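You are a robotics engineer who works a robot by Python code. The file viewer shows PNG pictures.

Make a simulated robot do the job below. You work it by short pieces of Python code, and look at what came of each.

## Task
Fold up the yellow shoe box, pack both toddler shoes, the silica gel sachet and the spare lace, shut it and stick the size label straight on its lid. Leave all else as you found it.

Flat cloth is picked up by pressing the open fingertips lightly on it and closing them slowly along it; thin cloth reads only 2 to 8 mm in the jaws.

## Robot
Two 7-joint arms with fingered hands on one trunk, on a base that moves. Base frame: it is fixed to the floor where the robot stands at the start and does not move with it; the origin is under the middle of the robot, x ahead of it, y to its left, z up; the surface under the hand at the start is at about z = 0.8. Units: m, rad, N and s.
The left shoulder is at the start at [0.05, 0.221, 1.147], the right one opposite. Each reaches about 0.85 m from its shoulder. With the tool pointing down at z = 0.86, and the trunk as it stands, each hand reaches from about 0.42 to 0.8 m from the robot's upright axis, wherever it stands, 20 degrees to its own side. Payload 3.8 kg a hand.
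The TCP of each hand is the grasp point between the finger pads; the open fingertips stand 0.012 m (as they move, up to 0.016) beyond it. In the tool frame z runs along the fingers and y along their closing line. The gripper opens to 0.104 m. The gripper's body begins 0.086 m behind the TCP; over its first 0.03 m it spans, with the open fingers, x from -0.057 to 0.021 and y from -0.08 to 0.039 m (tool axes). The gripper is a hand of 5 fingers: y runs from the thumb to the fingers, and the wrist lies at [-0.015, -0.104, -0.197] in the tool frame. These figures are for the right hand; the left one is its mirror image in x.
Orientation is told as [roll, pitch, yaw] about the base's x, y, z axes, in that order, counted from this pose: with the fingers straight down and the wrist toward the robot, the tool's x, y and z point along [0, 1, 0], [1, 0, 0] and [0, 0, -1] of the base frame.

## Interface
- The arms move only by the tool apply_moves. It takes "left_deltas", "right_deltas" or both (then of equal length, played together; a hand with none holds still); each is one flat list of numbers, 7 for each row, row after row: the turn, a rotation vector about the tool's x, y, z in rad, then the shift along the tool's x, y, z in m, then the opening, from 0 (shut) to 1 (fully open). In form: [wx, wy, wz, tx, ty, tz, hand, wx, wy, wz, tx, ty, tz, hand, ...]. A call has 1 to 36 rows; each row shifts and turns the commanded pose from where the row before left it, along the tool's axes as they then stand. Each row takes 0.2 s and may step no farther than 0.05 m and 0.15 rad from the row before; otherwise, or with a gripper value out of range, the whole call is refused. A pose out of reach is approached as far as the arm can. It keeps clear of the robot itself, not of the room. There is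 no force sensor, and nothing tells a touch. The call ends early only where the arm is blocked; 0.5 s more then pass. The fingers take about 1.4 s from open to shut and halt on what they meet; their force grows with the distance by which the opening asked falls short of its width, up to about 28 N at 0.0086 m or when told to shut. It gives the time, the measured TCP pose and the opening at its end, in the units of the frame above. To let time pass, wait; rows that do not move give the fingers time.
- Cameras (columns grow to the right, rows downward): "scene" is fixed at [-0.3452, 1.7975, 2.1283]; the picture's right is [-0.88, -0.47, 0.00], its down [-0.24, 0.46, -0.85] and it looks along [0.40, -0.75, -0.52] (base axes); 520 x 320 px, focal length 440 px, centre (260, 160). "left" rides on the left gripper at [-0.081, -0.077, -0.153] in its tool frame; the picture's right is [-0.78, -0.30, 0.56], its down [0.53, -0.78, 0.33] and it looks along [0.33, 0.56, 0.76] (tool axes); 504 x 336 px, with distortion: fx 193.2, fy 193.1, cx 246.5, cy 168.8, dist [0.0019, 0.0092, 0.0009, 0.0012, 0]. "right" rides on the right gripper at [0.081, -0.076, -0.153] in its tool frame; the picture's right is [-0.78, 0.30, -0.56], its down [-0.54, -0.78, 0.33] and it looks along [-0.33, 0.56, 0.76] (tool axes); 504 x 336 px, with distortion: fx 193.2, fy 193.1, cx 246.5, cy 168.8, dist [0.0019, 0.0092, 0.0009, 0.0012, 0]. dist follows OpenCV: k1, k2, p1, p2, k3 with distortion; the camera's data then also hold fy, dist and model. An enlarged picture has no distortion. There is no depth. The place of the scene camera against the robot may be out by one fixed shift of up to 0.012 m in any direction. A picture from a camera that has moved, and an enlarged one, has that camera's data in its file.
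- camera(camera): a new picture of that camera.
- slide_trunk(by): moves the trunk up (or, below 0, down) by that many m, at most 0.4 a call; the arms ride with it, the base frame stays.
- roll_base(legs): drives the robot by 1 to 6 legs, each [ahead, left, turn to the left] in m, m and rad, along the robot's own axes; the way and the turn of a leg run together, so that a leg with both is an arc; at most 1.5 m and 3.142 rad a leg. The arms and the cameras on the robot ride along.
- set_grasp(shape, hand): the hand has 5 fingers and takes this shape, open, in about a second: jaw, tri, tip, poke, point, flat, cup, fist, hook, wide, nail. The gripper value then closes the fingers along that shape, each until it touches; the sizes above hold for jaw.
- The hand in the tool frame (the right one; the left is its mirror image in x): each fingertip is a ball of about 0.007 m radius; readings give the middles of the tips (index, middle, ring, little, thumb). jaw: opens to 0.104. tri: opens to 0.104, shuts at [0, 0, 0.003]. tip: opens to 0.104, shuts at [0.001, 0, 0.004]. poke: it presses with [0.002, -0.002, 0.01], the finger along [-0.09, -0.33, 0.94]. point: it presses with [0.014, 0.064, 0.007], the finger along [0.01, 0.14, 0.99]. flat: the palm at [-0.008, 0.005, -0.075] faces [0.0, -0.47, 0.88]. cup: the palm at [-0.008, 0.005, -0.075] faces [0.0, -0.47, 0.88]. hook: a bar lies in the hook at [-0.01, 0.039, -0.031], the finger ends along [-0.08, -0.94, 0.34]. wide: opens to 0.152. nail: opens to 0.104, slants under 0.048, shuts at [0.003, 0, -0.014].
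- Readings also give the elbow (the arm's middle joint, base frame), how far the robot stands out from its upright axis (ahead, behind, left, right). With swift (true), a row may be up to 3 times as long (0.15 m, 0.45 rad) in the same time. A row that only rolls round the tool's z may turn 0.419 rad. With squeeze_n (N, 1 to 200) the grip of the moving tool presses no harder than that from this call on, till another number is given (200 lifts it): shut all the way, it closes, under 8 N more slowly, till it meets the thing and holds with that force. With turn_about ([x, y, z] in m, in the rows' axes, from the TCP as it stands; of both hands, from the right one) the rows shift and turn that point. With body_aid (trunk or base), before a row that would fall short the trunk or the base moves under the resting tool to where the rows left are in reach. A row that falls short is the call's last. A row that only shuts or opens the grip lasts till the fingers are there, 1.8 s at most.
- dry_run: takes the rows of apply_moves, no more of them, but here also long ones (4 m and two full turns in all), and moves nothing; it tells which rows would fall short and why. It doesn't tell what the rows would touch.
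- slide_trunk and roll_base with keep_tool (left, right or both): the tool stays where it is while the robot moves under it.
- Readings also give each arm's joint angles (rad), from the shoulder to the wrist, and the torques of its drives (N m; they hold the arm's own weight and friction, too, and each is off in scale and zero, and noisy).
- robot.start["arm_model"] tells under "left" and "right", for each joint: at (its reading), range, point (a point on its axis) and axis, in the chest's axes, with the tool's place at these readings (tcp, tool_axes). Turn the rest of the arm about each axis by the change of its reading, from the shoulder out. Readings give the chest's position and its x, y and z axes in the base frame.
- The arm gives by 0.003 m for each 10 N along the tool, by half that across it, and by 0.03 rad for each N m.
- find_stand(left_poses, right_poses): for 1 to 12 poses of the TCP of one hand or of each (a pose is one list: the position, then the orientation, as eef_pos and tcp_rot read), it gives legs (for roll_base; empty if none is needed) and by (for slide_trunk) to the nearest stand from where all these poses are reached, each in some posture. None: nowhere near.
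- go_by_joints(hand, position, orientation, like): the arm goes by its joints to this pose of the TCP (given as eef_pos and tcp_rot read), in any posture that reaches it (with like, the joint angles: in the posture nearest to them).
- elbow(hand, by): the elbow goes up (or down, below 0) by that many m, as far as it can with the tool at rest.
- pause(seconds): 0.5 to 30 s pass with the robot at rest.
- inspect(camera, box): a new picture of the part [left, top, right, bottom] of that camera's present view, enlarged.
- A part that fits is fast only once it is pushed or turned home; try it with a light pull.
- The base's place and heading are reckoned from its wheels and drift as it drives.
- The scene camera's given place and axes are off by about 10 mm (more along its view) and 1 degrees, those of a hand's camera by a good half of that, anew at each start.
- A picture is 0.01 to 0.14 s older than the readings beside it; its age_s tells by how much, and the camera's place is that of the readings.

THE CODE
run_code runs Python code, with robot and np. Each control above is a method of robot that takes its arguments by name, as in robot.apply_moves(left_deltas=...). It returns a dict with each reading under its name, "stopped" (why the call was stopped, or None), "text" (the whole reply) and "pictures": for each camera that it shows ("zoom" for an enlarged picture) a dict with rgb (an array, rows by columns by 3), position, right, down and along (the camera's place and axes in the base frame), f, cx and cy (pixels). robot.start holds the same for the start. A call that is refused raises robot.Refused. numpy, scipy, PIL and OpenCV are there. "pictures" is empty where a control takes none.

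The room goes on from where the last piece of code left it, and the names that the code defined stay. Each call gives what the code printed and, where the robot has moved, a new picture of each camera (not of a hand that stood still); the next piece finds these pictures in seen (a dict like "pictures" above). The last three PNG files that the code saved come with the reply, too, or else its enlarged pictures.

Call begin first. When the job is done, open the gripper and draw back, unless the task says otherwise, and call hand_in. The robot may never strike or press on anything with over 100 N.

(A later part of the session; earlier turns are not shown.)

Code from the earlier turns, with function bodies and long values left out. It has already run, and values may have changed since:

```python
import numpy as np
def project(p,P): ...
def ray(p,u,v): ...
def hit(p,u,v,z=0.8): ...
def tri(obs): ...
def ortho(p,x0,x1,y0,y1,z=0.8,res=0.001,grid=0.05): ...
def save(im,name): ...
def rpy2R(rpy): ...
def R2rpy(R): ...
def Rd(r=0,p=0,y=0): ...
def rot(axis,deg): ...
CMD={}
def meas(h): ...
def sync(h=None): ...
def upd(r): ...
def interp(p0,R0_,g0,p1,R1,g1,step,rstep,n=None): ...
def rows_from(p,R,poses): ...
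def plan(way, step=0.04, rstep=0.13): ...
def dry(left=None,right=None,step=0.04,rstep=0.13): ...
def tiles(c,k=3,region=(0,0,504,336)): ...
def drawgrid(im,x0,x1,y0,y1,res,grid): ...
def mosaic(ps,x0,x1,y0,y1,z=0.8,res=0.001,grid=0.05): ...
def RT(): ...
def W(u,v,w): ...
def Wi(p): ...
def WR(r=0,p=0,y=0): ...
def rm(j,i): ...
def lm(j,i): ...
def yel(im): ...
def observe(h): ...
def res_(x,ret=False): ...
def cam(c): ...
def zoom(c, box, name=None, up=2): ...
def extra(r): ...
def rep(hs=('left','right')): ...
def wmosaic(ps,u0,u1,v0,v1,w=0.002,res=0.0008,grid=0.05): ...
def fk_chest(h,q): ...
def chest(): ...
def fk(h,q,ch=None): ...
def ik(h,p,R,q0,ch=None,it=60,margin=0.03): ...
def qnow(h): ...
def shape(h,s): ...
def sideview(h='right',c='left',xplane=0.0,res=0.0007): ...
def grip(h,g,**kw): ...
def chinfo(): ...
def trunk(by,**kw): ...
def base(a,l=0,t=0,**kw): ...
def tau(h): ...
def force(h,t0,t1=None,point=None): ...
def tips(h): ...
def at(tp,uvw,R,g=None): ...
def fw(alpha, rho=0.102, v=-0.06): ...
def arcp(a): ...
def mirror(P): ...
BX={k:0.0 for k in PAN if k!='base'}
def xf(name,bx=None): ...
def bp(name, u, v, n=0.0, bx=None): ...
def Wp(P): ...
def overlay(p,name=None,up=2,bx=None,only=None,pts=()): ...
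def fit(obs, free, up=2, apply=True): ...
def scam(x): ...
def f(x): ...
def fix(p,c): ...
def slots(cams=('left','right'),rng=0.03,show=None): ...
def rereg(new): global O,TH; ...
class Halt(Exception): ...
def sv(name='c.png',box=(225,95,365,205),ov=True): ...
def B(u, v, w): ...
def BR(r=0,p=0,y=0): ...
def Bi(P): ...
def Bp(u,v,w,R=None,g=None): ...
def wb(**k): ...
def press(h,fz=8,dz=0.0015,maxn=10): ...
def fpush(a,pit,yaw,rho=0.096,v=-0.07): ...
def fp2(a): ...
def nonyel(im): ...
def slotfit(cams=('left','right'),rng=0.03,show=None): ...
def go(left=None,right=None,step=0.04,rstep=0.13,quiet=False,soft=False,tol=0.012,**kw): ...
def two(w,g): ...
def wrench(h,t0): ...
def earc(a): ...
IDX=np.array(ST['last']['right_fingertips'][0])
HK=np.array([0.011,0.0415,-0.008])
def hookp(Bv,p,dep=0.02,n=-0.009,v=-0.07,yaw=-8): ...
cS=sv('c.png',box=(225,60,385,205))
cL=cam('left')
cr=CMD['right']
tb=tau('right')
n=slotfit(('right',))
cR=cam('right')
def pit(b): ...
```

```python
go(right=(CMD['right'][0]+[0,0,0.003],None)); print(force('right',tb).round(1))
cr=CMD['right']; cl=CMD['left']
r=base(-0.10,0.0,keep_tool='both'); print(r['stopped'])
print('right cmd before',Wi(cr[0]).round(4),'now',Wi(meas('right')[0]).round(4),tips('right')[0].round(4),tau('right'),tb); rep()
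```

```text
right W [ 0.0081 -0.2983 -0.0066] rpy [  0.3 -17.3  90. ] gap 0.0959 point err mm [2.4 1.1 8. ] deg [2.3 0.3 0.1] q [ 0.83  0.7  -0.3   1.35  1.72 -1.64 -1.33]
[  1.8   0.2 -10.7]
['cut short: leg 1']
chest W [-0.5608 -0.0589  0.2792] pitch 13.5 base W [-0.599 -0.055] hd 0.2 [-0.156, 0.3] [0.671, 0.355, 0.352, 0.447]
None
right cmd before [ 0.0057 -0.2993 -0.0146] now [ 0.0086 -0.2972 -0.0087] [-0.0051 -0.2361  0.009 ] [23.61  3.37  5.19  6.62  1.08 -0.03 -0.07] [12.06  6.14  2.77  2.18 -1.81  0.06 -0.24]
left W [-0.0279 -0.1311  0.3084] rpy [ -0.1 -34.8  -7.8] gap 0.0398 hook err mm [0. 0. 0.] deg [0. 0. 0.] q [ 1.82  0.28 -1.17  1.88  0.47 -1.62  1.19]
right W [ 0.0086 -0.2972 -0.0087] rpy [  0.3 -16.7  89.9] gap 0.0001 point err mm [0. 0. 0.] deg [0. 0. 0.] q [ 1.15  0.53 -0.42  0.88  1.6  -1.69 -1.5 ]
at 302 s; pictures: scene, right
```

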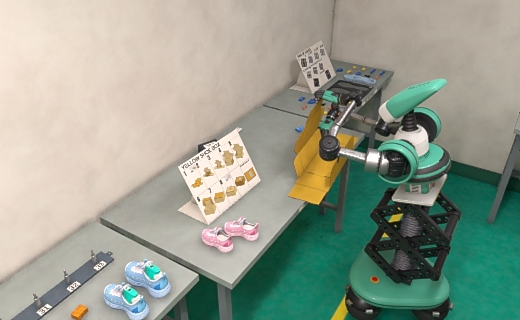

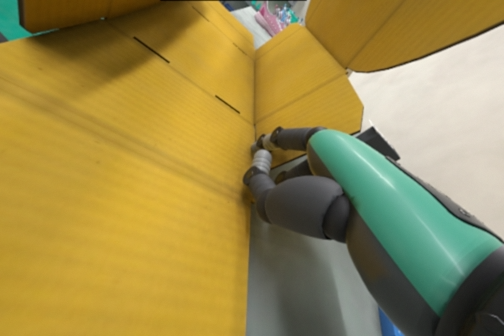

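```python
go(right=(CMD['right'][0]+RT()@np.array([-0.001,0,0]),BR(0,-16,84.5)),quiet=True)
press('right',fz=11,maxn=8)
n=slotfit(('right',))
if n: BX.update(n)
print(Bi(tips('right'))[0].round(3))
for ps,ys in [([-35,-15,10],[-14,-15,-15]),([-35,-10,5],[-14,-35,-45]),([-35,5,25],[-14,-30,-35])]:
    print(ps,ys); r=robot.dry_run(left_deltas=rows_from(*CMD['left'],plan({'left':[hookp(b,np.interp(b,[75,95,130],ps),yaw=np.interp(b,[75,95,130],ys)) for b in np.arange(78,131,4)]},1,1)['left'])); print(r['text'].split('\n')[0])
```

```text
right press 6 F [ 0.2 -1.1 10. ] lag mm 7.1 tips w [0.0079 0.0416 0.0455 0.0513 0.0245] TCP [ 0.0909 -0.2461 -0.0106]
slots [('r', 1, -1), ('r', -1, 1), ('r', -1, -1)] pose [-110.9  -64.3    6.8] res [-0.  -0.2 -0.1 -0.2  0.1  0.4]
[ 0.082 -0.184  0.008]
[-35, -15, 10] [-14, -15, -15]
left hand would fall short: row 5, 6, 7, 8, 9, 10, 11, 12, 13, 14 (row 5: the arm would meet the robot's body; short by 0.01 m and 0.035 rad; the last pose is in reach with the trunk moved by 0.05 m; with body_aid the robot looks for a place from which the rows are in reach)
[-35, -10, 5] [-14, -35, -45]
left hand would fall short: row 7, 8, 9, 10, 11, 12, 13, 14 (row 7: the arm would meet the robot's body; short by 0.014 m and 0.017 rad; another posture of the arm reaches the last pose; with body_aid the robot looks for a place from which the rows are in reach)
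[-35, 5, 25] [-14, -30, -35]
every row is in reach
at 307 s; pictures: scene, 672_zoom.png, 673_zoom.png, 674_zoom.png
```

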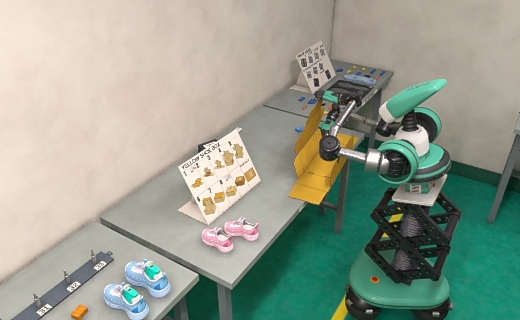

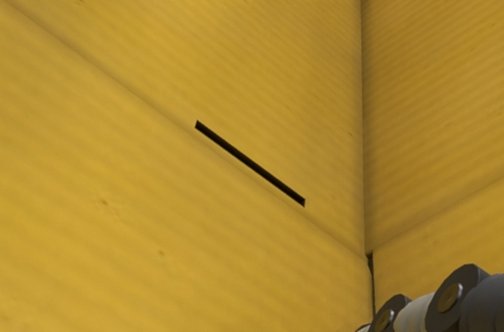

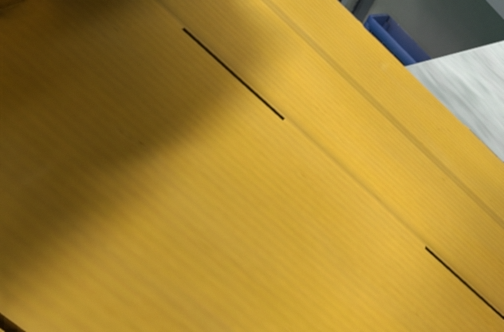

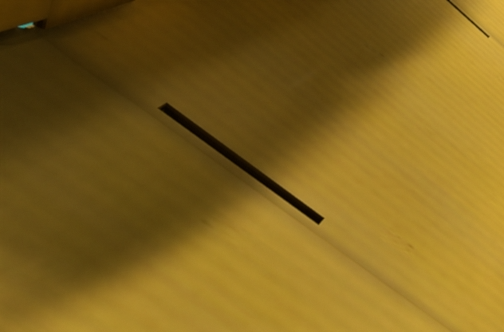

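```python
go(right=[(CMD['right'][0]+[0,0,0.008],None),(CMD['right'][0]+RT()@np.array([-0.007,0,0.008]),None)],quiet=True)
press('right',fz=12,maxn=8)
n=slotfit(('right',))
if n: BX.update(n)
print(Bi(tips('right'))[0].round(3))
def hk(b): return hookp(b,np.interp(b,[75,95,130],[-35,5,25]),yaw=np.interp(b,[75,95,130],[-14,-30,-35]),dep=np.interp(b,[75,95,115],[0.02,0.025,0.035]),v=np.interp(b,[75,130],[-0.07,-0.055]))
go(left=[hk(b) for b in np.arange(78,106,3)])
BX.update(B=105,lid=33,T=11)
cR=cam('right'); overlay(cR,'b.png'); cS=sv('c.png',box=(245,80,405,225))
```

```text
right press 6 F [-0.9 -2.4  8.4] lag mm 7.2 tips w [0.0068 0.0406 0.0445 0.0502 0.0237] TCP [ 0.0806 -0.2447 -0.0115]
slots [('r', 1, -1), ('r', -1, 1), ('r', -1, -1)] pose [-116.2  -63.     6.9] res [-0.1  0.1  0.1 -0.5 -0.   0.4]
[ 0.08  -0.185  0.007]
left W [-0.2615 -0.1307  0.2621] rpy [  0.1  10.7 -24.6] gap 0.0398 hook err mm [-1.7 -0.9  2.1] deg [ 0.1 -0.  -0. ] q [ 2.12  0.29 -1.18  2.01  1.61 -1.76  1.32]
at 314 s; pictures: scene, right, left, b.png, c.png
```

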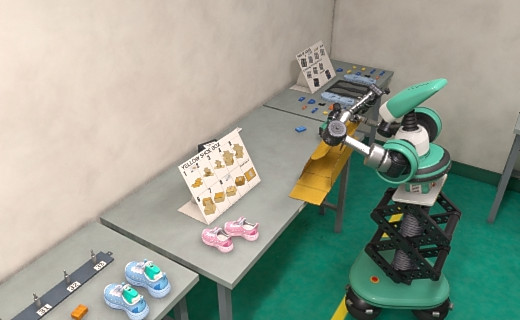

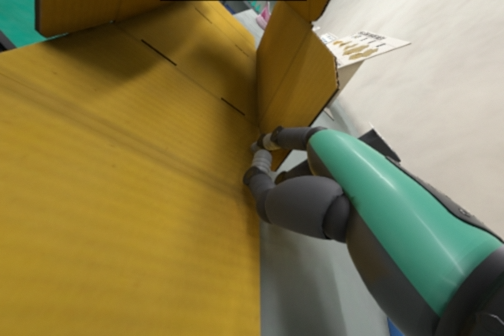

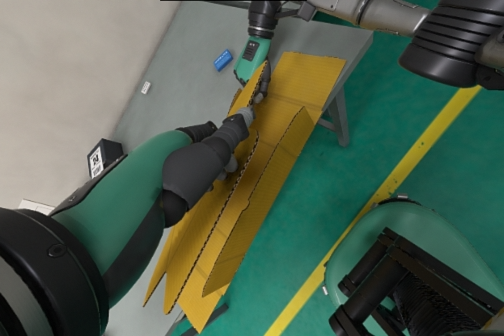

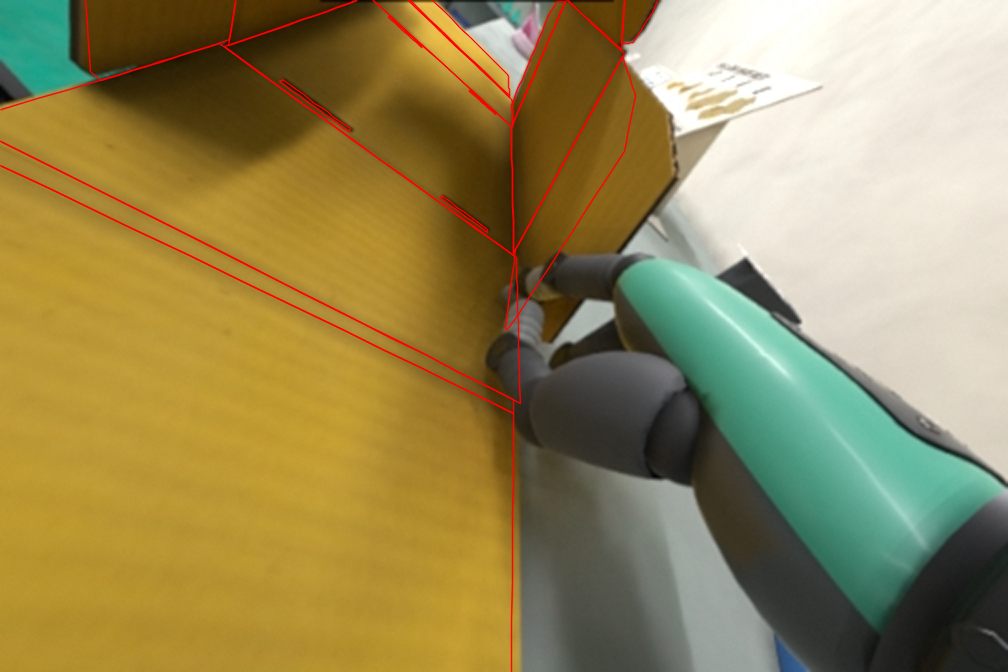

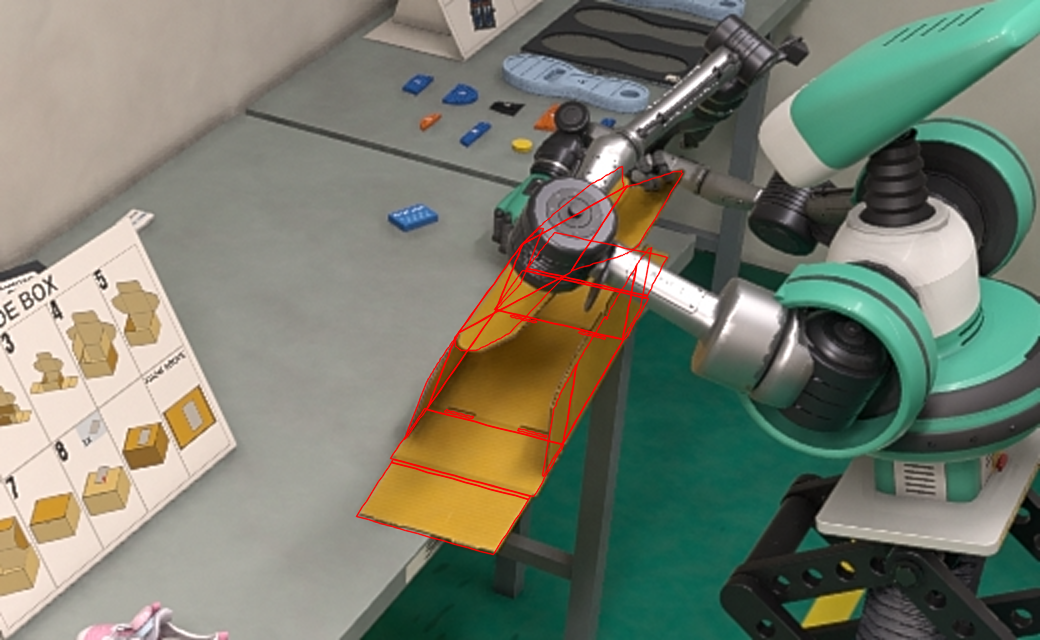

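```python
go(left=[hk(b) for b in list(np.arange(108,130,3))+[131]])
BX.update(B=131,lid=33,T=11,eBR=-20)
cR=cam('right'); overlay(cR,'b.png'); cS=sv('c.png',box=(265,110,385,225)); overlay(cam('left'),'a.png')
```

```text
left W [-0.3508 -0.1302  0.1605] rpy [  0.1  24.9 -28. ] gap 0.0398 hook err mm [-3.6  1.4  2.2] deg [ 0.1 -0.1  0.1] q [ 2.05  0.21 -1.36  2.17  1.71 -1.63  1.5 ]
at 317 s; pictures: scene, right, left, b.png, c.png, a.png
```

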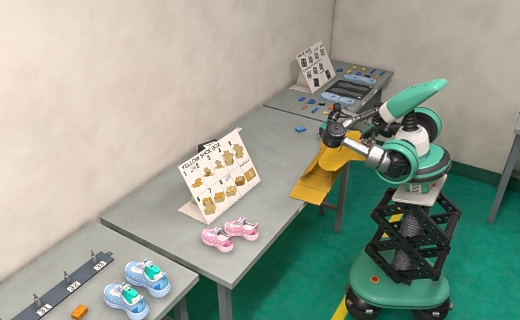

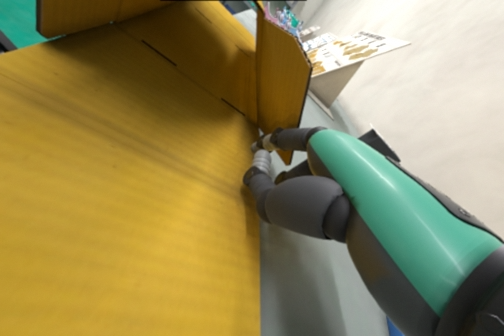

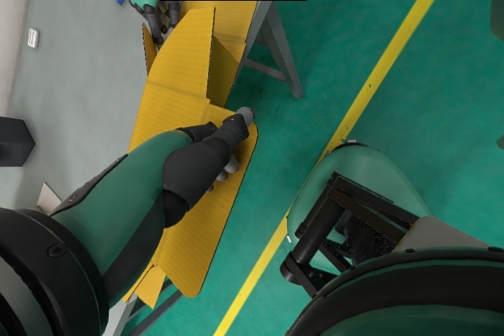

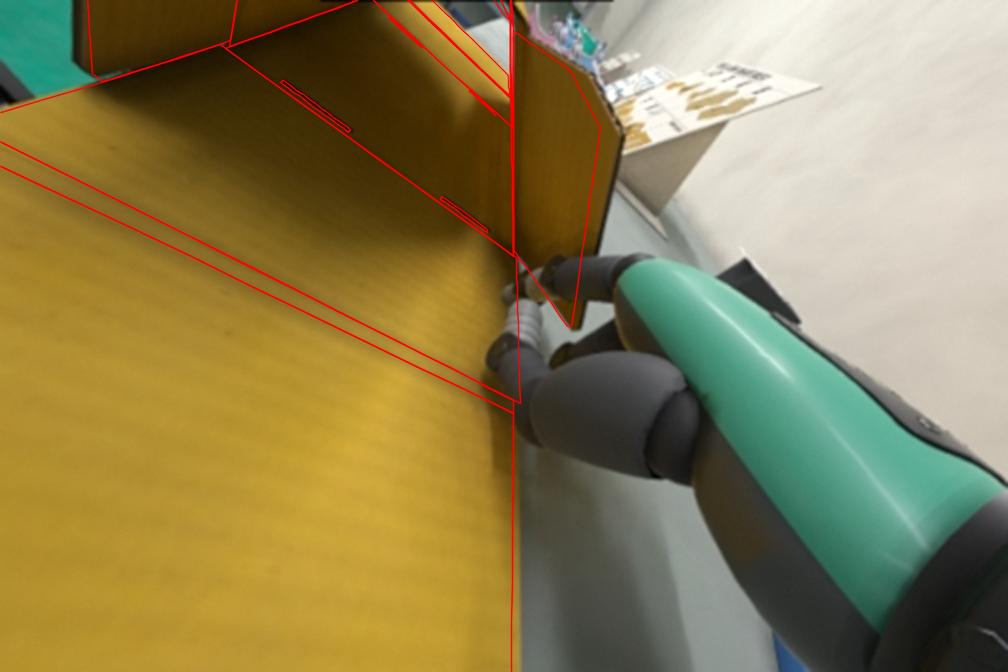

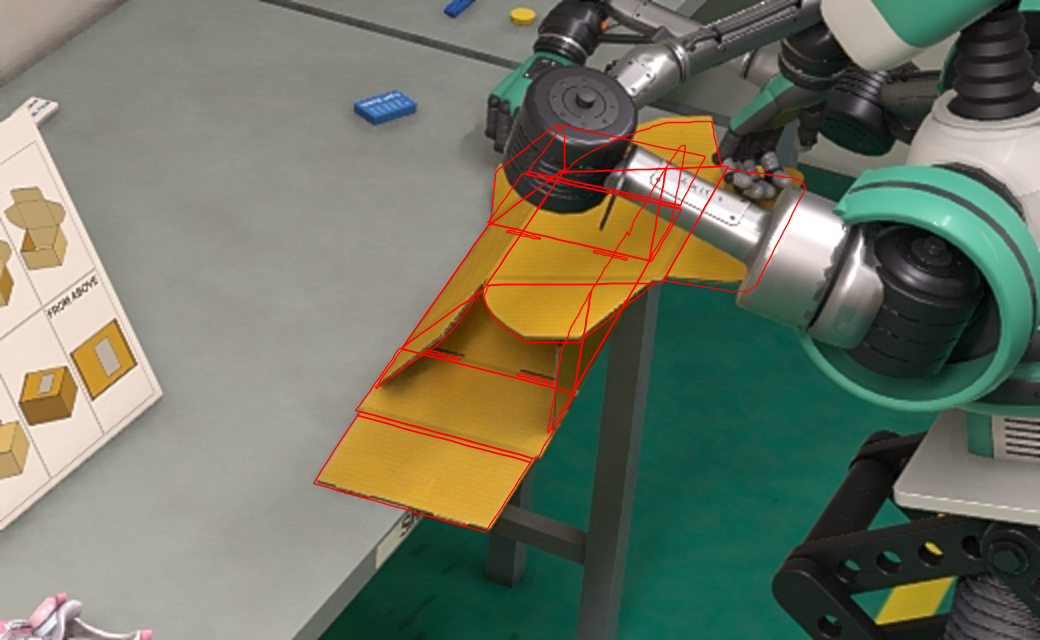

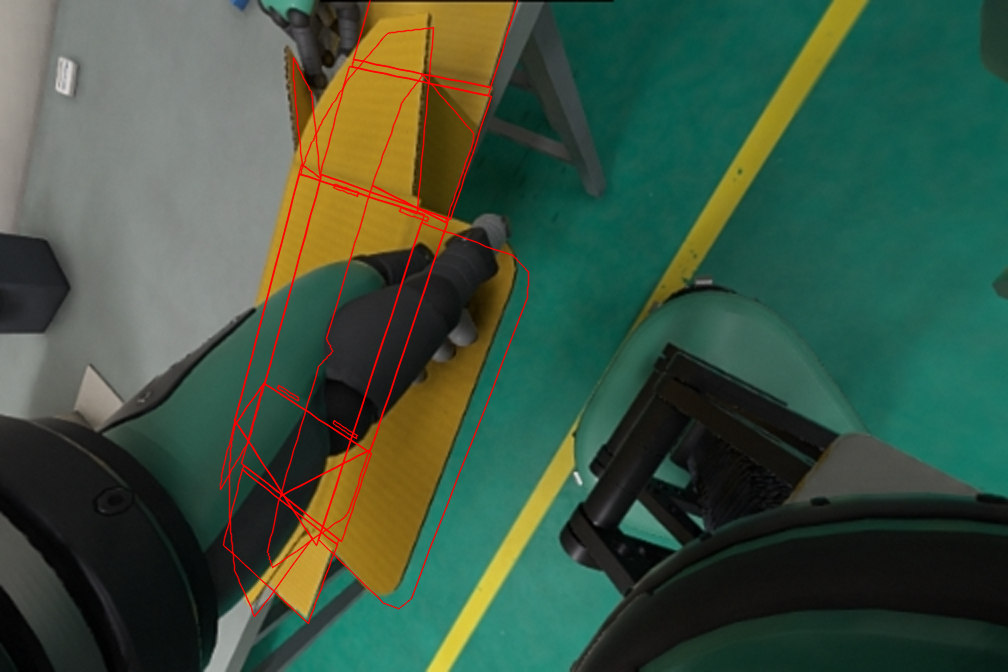

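```python
go(left=[hk(133),hk(136)],quiet=True)
upd(robot.pause(seconds=2.0))
cR=cam('right'); BX.update(B=133); overlay(cR,'a.png')
def hk2(b,l,p,y,dep=0.03,n=-0.009): return at(HK,bp('T',0.452-dep,-0.058,n,wb(B=b,lid=l,T=l/3)),BR(0,p,y))
back=[hk2(b,0.8*(b-92),np.interp(b,[90,132],[-10,25]),np.interp(b,[90,132],[-25,-35]),dep=np.interp(b,[90,110],[0.022,0.033])) for b in np.arange(130,91,-3)]
go(left=back+[hk2(92,0,-12,-22,0.02),hk2(86,-3,-15,-20,0.015,-0.012)])
BX.update(B=92,lid=0,T=0,eBR=-5)
cR=cam('right'); overlay(cR,'b.png'); cS=sv('c.png',box=(245,70,405,225))
```

```text
left W [-0.0173 -0.1062  0.3321] rpy [  0.  -15.1 -13.5] gap 0.0398 hook err mm [-3.3  0.2  2.4] deg [-0.  -0.1 -0.4] q [ 2.21  0.36 -1.39  1.58  1.18 -1.4   1.03]
at 323 s; pictures: scene, right, left, a.png, b.png, c.png
```

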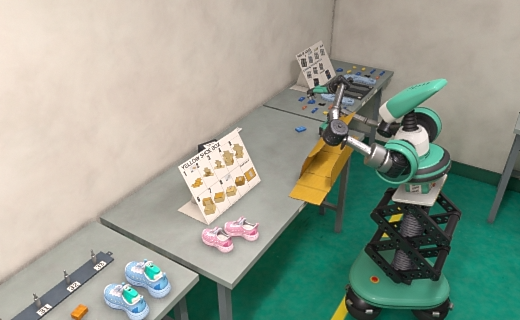

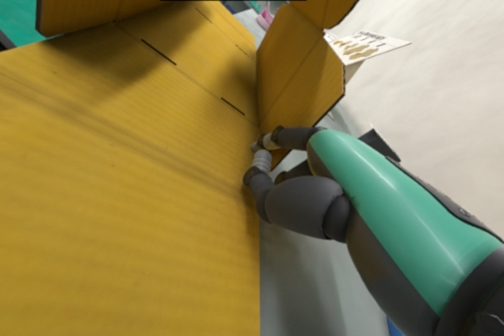

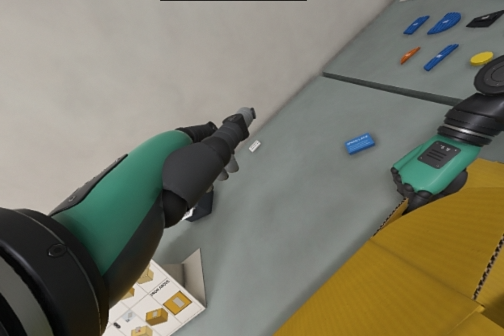

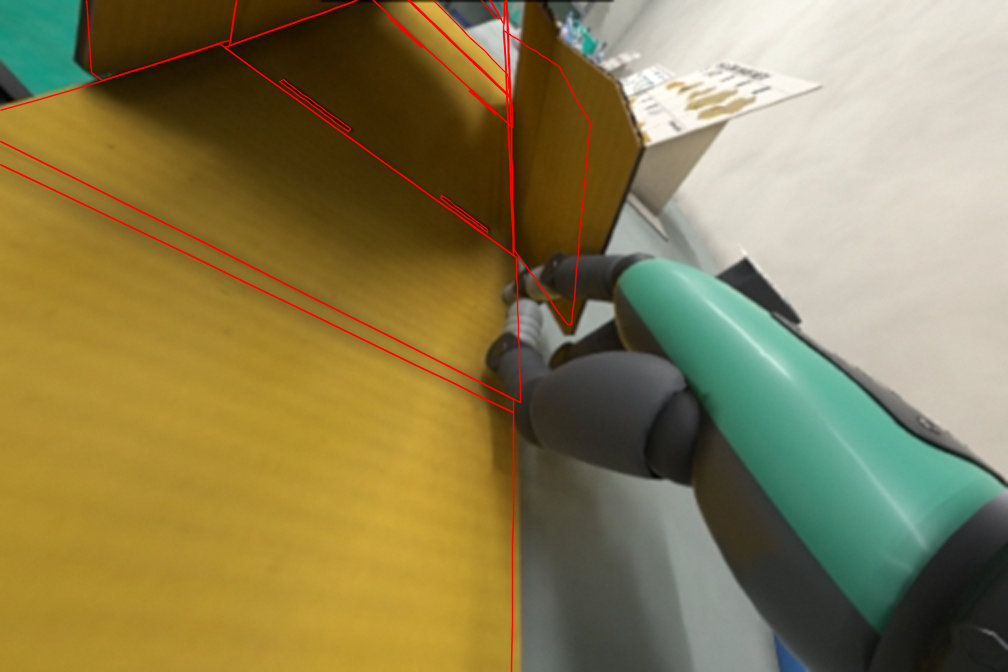

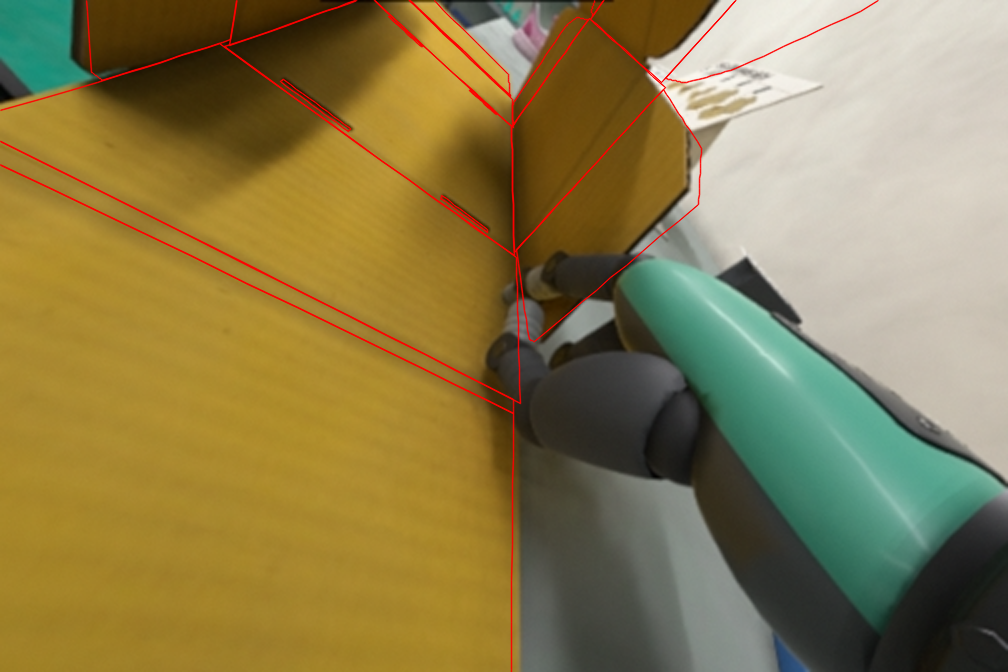

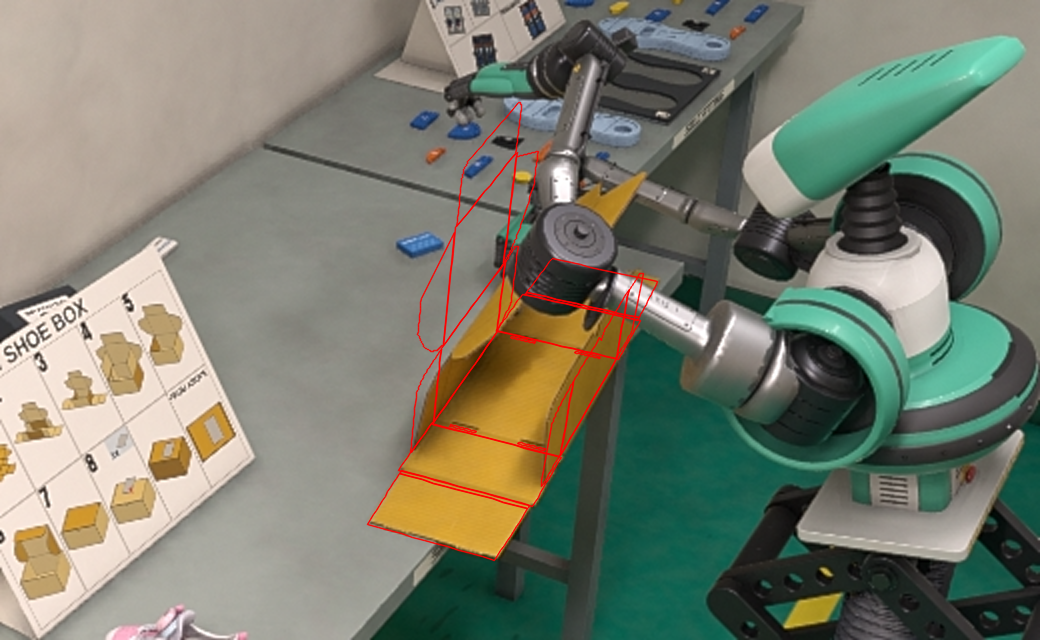

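```python
BX.update(B=98,lid=38,T=5)
cL=cam('left'); 
fit([(cS,'T',0.449,-0.105,646,174),(cS,'dR',0.327,-0.2225,599,184),(cS,'lid',0.2015,0.117,445,352),(cR,'lid',0.2015,-0.117,648,60),(cL,'dR',0.327,-0.2225,966,333)][:4],['B','lid','T'])
overlay(cS,'c.png'); overlay(cL,'a.png')
p,R,pts,_=fk('left',qnow('left')); print(Wi(pts).round(3)); print([bp(*a).round(3) for a in [('T',0.452,0.1),('T',0.452,-0.1),('dL',0.327,0.2225),('dR',0.327,-0.2225)]])
p,R,pts,_=fk('right',qnow('right')); print(Wi(pts).round(3))
```

```text
{'B': 97.1969, 'lid': 34.6099, 'T': 5.3897} res mm [-1.7  1.3 -0.5  0.8  7.1 -6.1 -0.9  4.7]
[[-0.524  0.093  0.269]
 [-0.524  0.162  0.269]
 [-0.448  0.192  0.301]
 [-0.265  0.236  0.385]
 [-0.215  0.149  0.427]
 [-0.162 -0.058  0.493]
 [-0.12  -0.068  0.46 ]]
[array([-0.228,  0.024,  0.297]), array([-0.204, -0.174,  0.297]), array([-0.155,  0.156,  0.209]), array([-0.102, -0.285,  0.209])]
[[-0.525 -0.211  0.269]
 [-0.525 -0.281  0.269]
 [-0.469 -0.327  0.22 ]
 [-0.315 -0.425  0.124]
 [-0.208 -0.447  0.115]
 [ 0.012 -0.455  0.147]
 [ 0.012 -0.41   0.114]]
at 323 s; pictures: c.png, a.png
```

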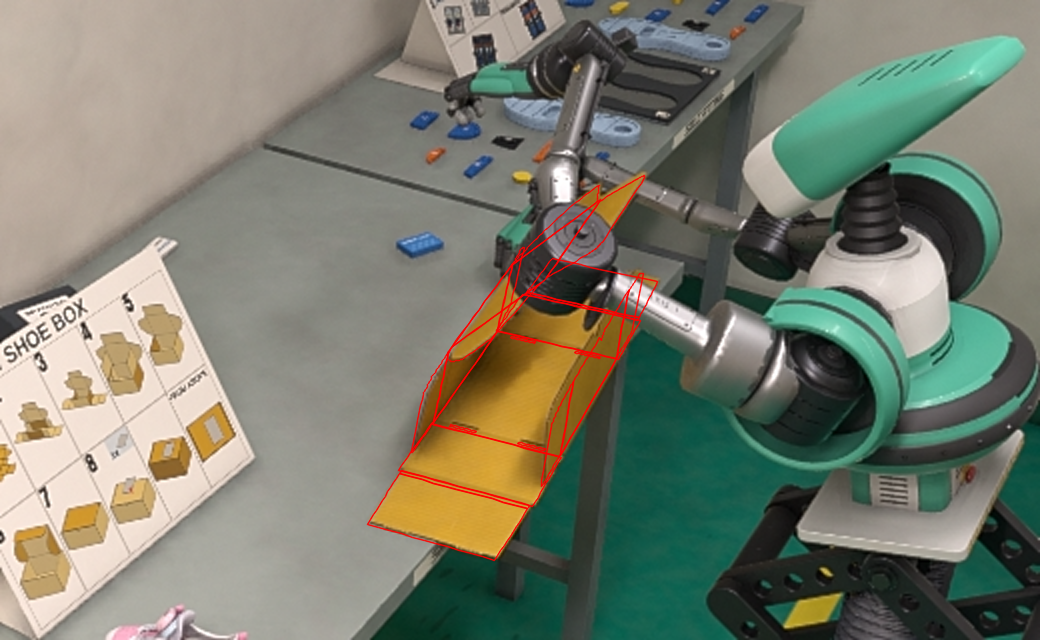

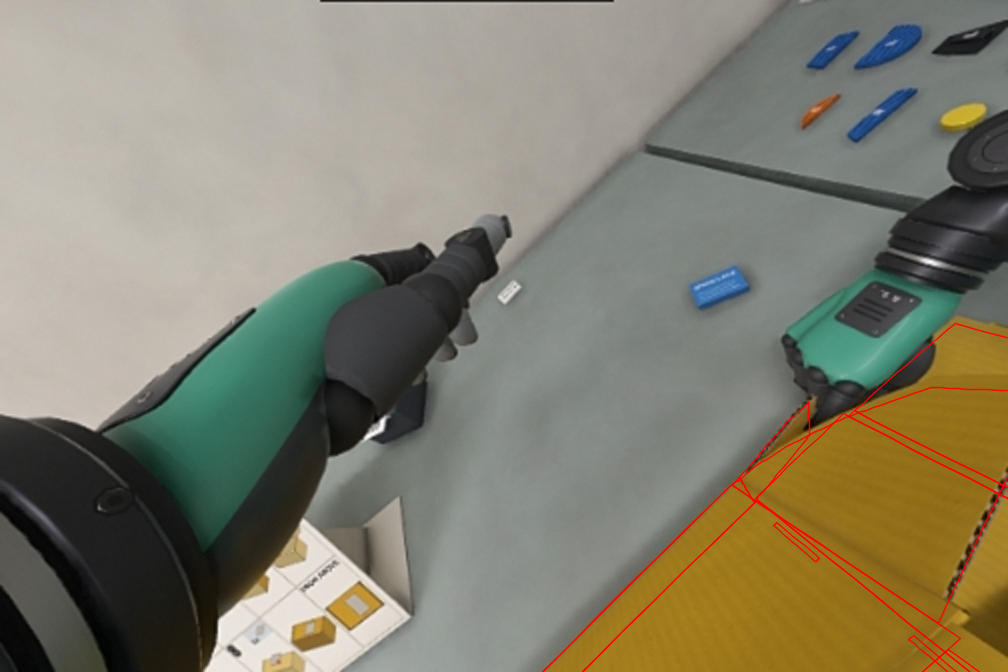

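```python
upd(robot.pause(seconds=15))
cS=sv('c.png',box=(245,70,405,225)); cR=cam('right'); overlay(cR,'b.png')
```

```text
at 338 s; pictures: scene, right, c.png, b.png
```

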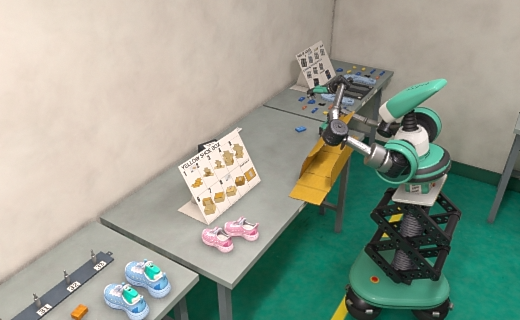

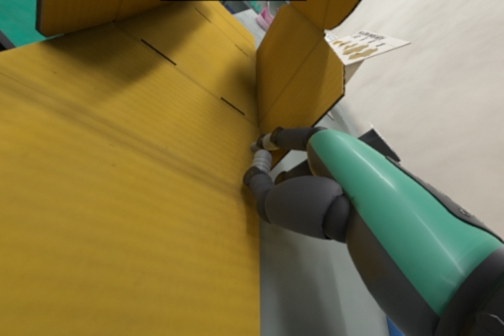

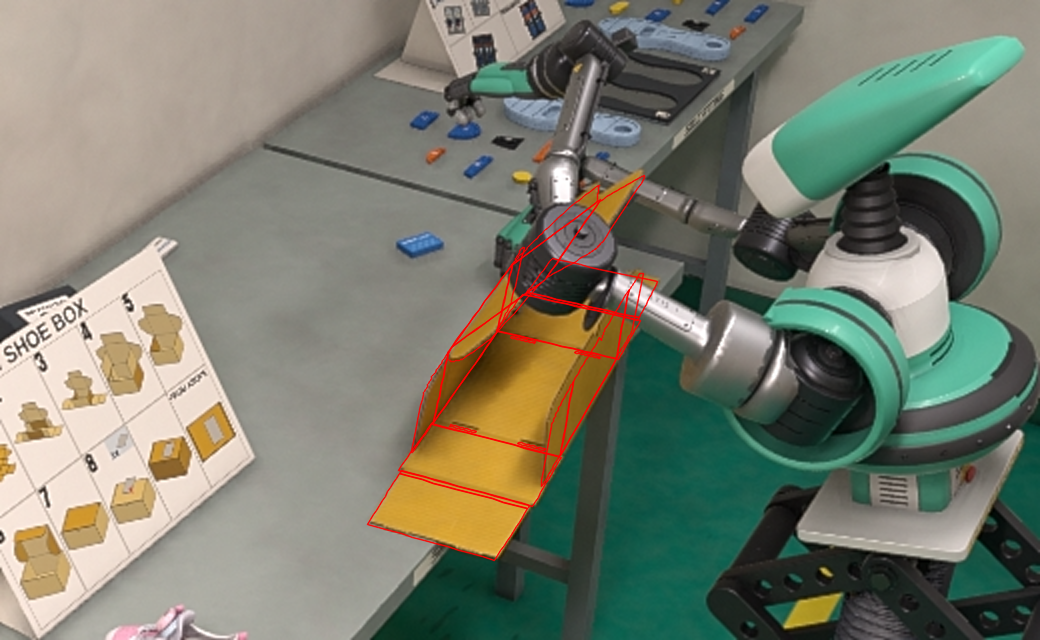

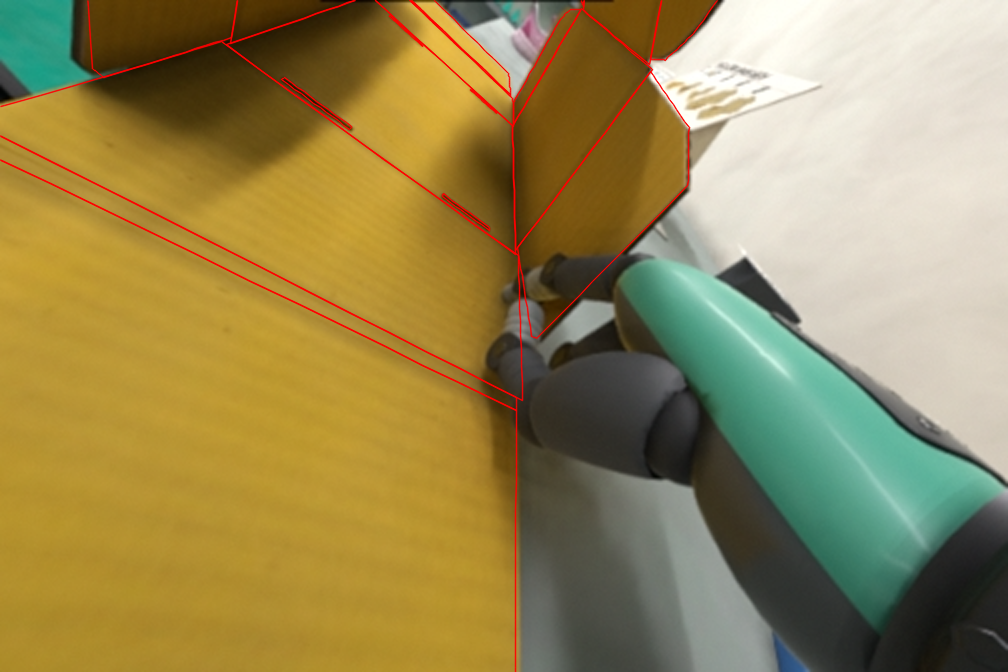

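```python
BX.update(lid=33.5,F=86)
go(left=[(W(-0.03,-0.05,0.37),None),(W(-0.08,0.27,0.36),WR(0,0,0))])
shape('left','jaw')
RL=BR(0,-1,0)
go(left=[Bp(-0.005,0.35,0.30,RL,0.8),Bp(-0.005,0.35,0.035,RL,0.8)])
r=upd(robot.elbow(hand='left',by=-0.1)); sync('left'); print(Wi(r['left_elbow']).round(3)); rep(['left'])
overlay(cam('left'),'a.png')
dry(left=Bp(-0.005,0.0,0.035,RL,0.8))
```

```text
left W [-0.0825  0.2707  0.3627] rpy [-0.3 -0.2 -0. ] gap 0.0398 hook err mm [-2.5  0.7  2.7] deg [-0.3 -0.2 -0. ] q [ 2.24  1.15 -1.22  1.67  1.5  -1.73  0.51]
left W [-0.1653  0.2848  0.0352] rpy [-0.1 -1.   6.8] gap 0.0833 jaw err mm [-2.2  0.9  0.2] deg [-0.1 -0.  -0.1] q [ 1.72  1.79 -1.62  2.41  0.96 -1.01  0.93]
[-0.559  0.437  0.169]
left W [-0.1651  0.2846  0.0355] rpy [-0.1 -1.   6.8] gap 0.0833 jaw err mm [0. 0. 0.] deg [0. 0. 0.] q [ 2.78  2.   -2.56  2.4   0.87 -1.27  0.71]
every row is in reach
left fingertips at the last pose, as now bent (base frame): [[0.36, -0.159, 0.832], [0.359, -0.142, 0.832], [0.358, -0.126, 0.835], [0.356, -0.111, 0.851], [0.261, -0.157, 0.832]]
at 346 s; pictures: scene, right, left, a.png
```

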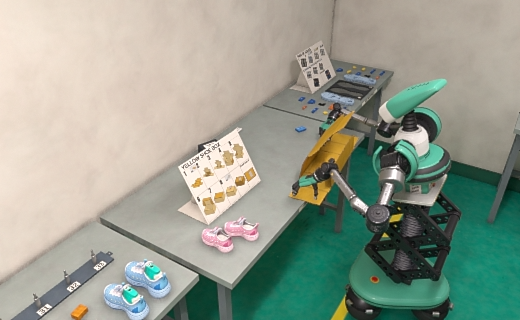

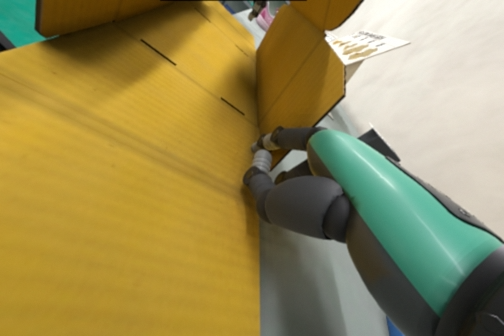

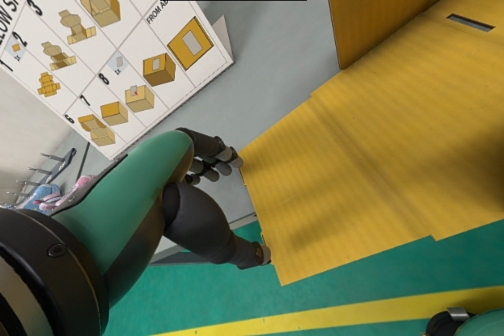

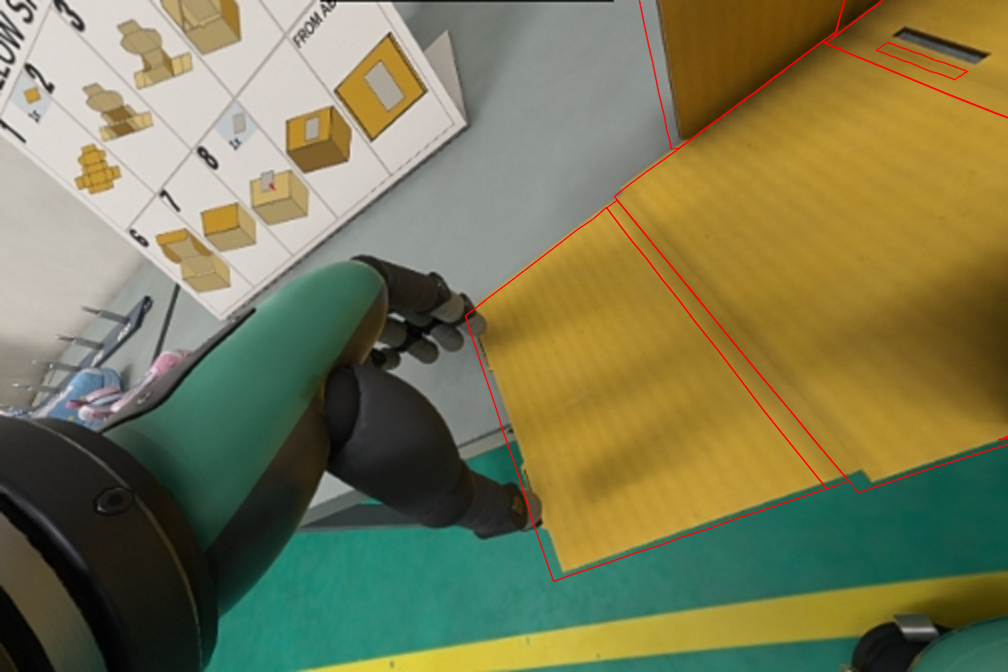

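```python
go(left=Bp(-0.005,-0.012,0.03,RL,0.8),step=0.03)
RH=CMD['right'][1]
go(right=[(CMD['right'][0]+[0,0,0.012],None),at(IDX,B(0.06,-0.19,0.03),RH),at(IDX,B(0.05,-0.25,0.05),RH)],step=0.015)
p=Wi(CMD['left'][0])
go(left=[(W(*p),WR(0,-1,2)),(W(p[0]+0.075,p[1],p[2]),WR(0,-1,0))],step=0.008)
BX.update(u=-0.07,th=2,eBR=20,B=95)
n=slotfit()
if n: BX.update(n)
overlay(cam('left'),'a.png'); cR=cam('right'); overlay(cR,'b.png'); cS=sv('c.png',box=(245,70,405,225))
```

```text
left W [-0.1207 -0.0752  0.0318] rpy [ 0.1 -1.2  7. ] gap 0.0833 jaw err mm [-1.   0.3  1.8] deg [ 0.1 -0.2  0.1] q [ 2.06  0.36 -1.92  2.03  1.01 -1.41  1.9 ]
right W [-0.0252 -0.3659  0.0353] rpy [ -0.1 -15.8  90. ] gap 0.096 point err mm [-2. -0.  2.] deg [-0.2 -0.1  0.1] q [ 1.1   0.69 -0.32  1.02  1.66 -1.82 -1.45]
left W [-0.0444 -0.0751  0.0319] rpy [-0.2 -1.   0.2] gap 0.0834 jaw err mm [0.3 0.4 1.9] deg [-0.2 -0.   0.2] q [ 2.01  0.37 -1.92  1.79  1.   -1.21  1.61]
slots [('r', -1, 1), ('r', -1, -1)] pose [-86.8 -60.2  15.7] res [-0.2  0.8  0.2 -0.8]
at 355 s; pictures: scene, right, left, a.png, b.png, c.png
```

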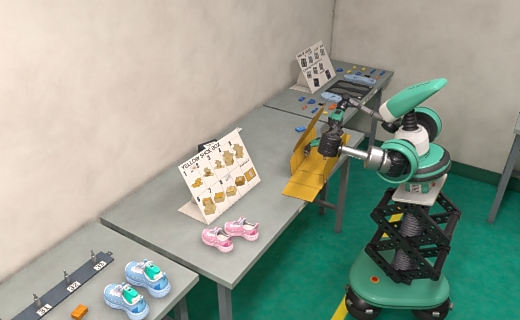

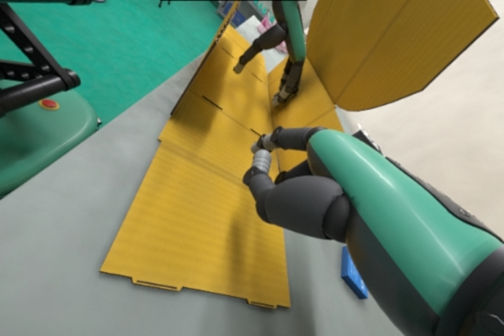

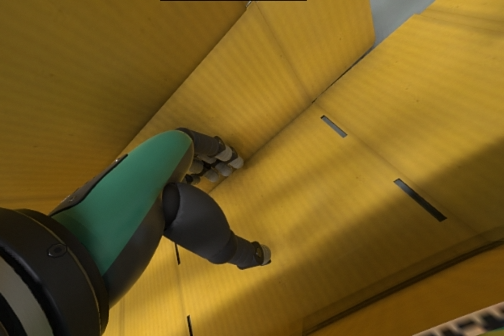

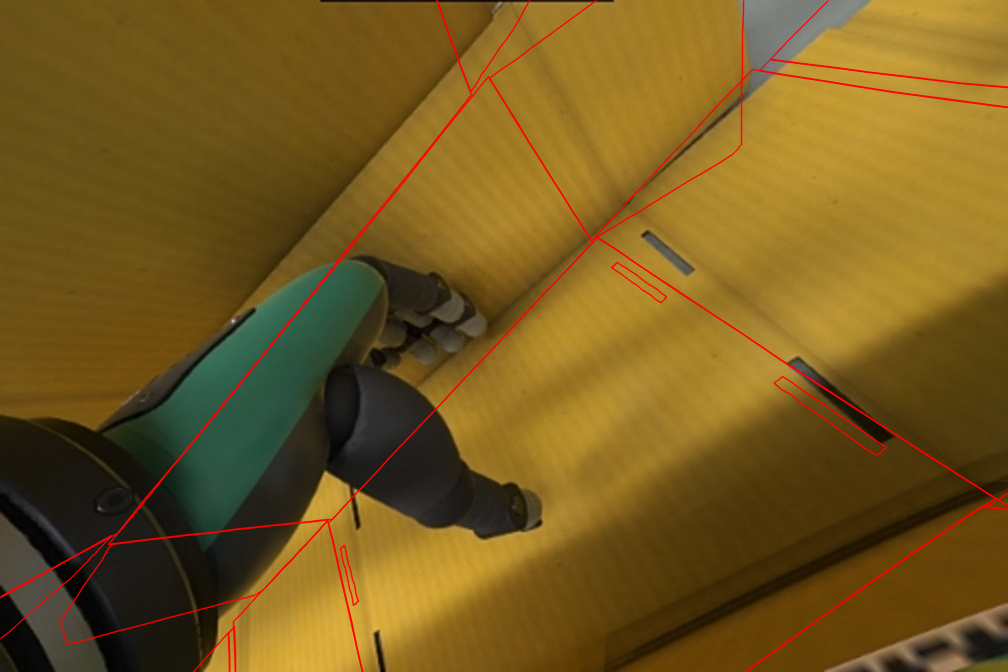

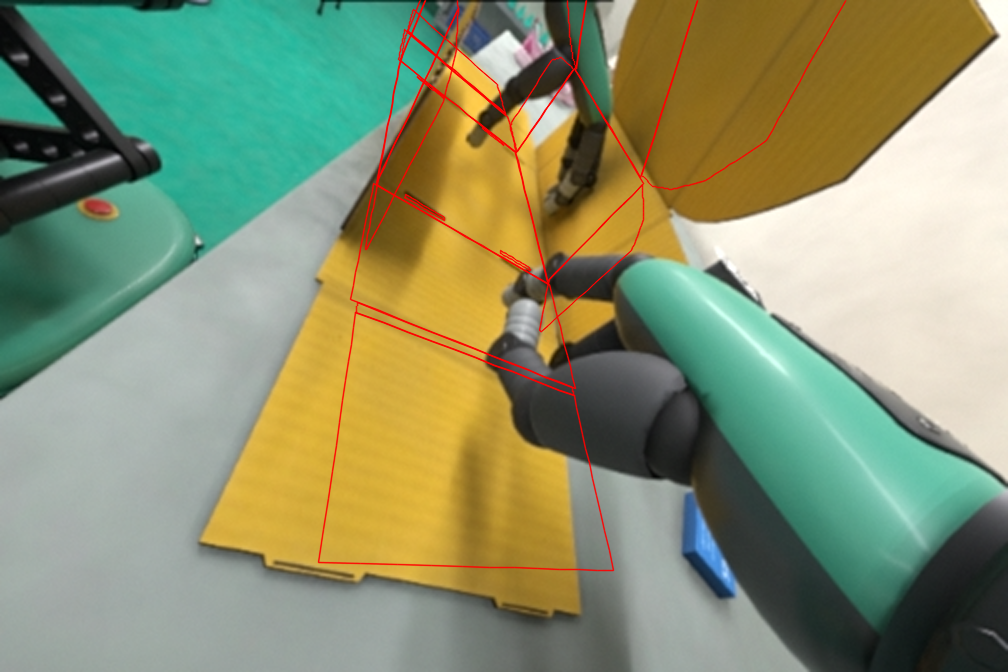

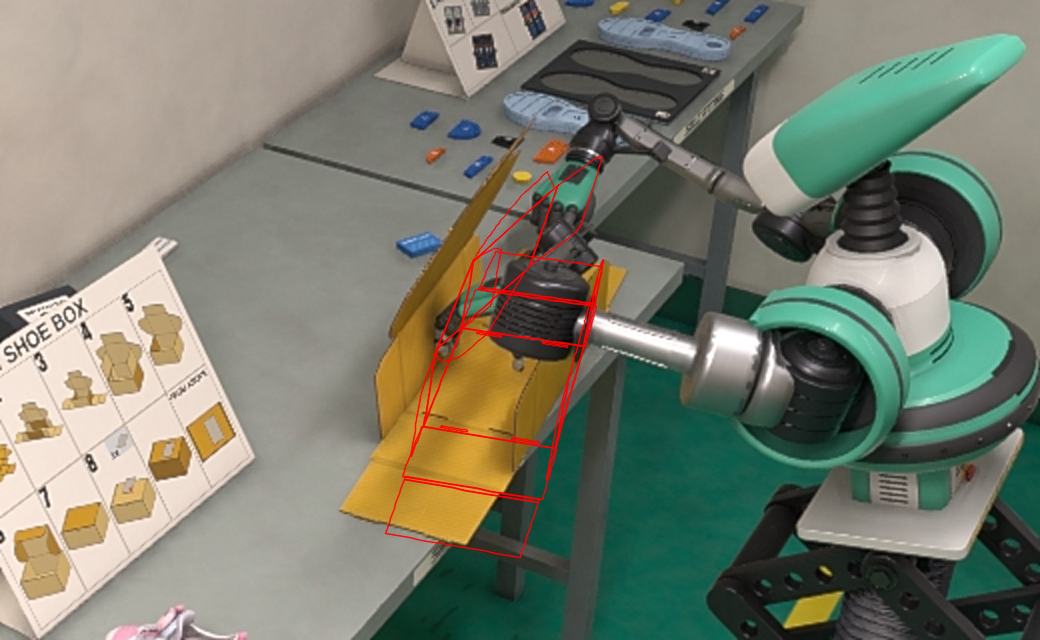

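```python
go(left=(CMD['left'][0]+RT()@np.array([-0.028,0,0]),None),step=0.008)
BX.update(u=-0.072,v=-0.066,th=5)
n=slotfit(('left',))
if n: BX.update(n)
cL=cam('left'); overlay(cL,'a.png'); cR=cam('right'); overlay(cR,'b.png'); cS=sv('c.png',box=(245,70,405,225))
```

```text
left W [-0.0734 -0.0759  0.0312] rpy [-0.2 -1.1  0.2] gap 0.0834 jaw err mm [-0.7 -0.4  1.2] deg [-0.2 -0.1  0.2] q [ 2.04  0.39 -1.93  1.91  1.   -1.25  1.69]
slots [('l', 1, -1), ('l', -1, 1)] pose [-65.4 -68.8   6.9] res [ 0.2 -0.4 -0.2  0.4]
at 357 s; pictures: scene, left, a.png, b.png, c.png
```

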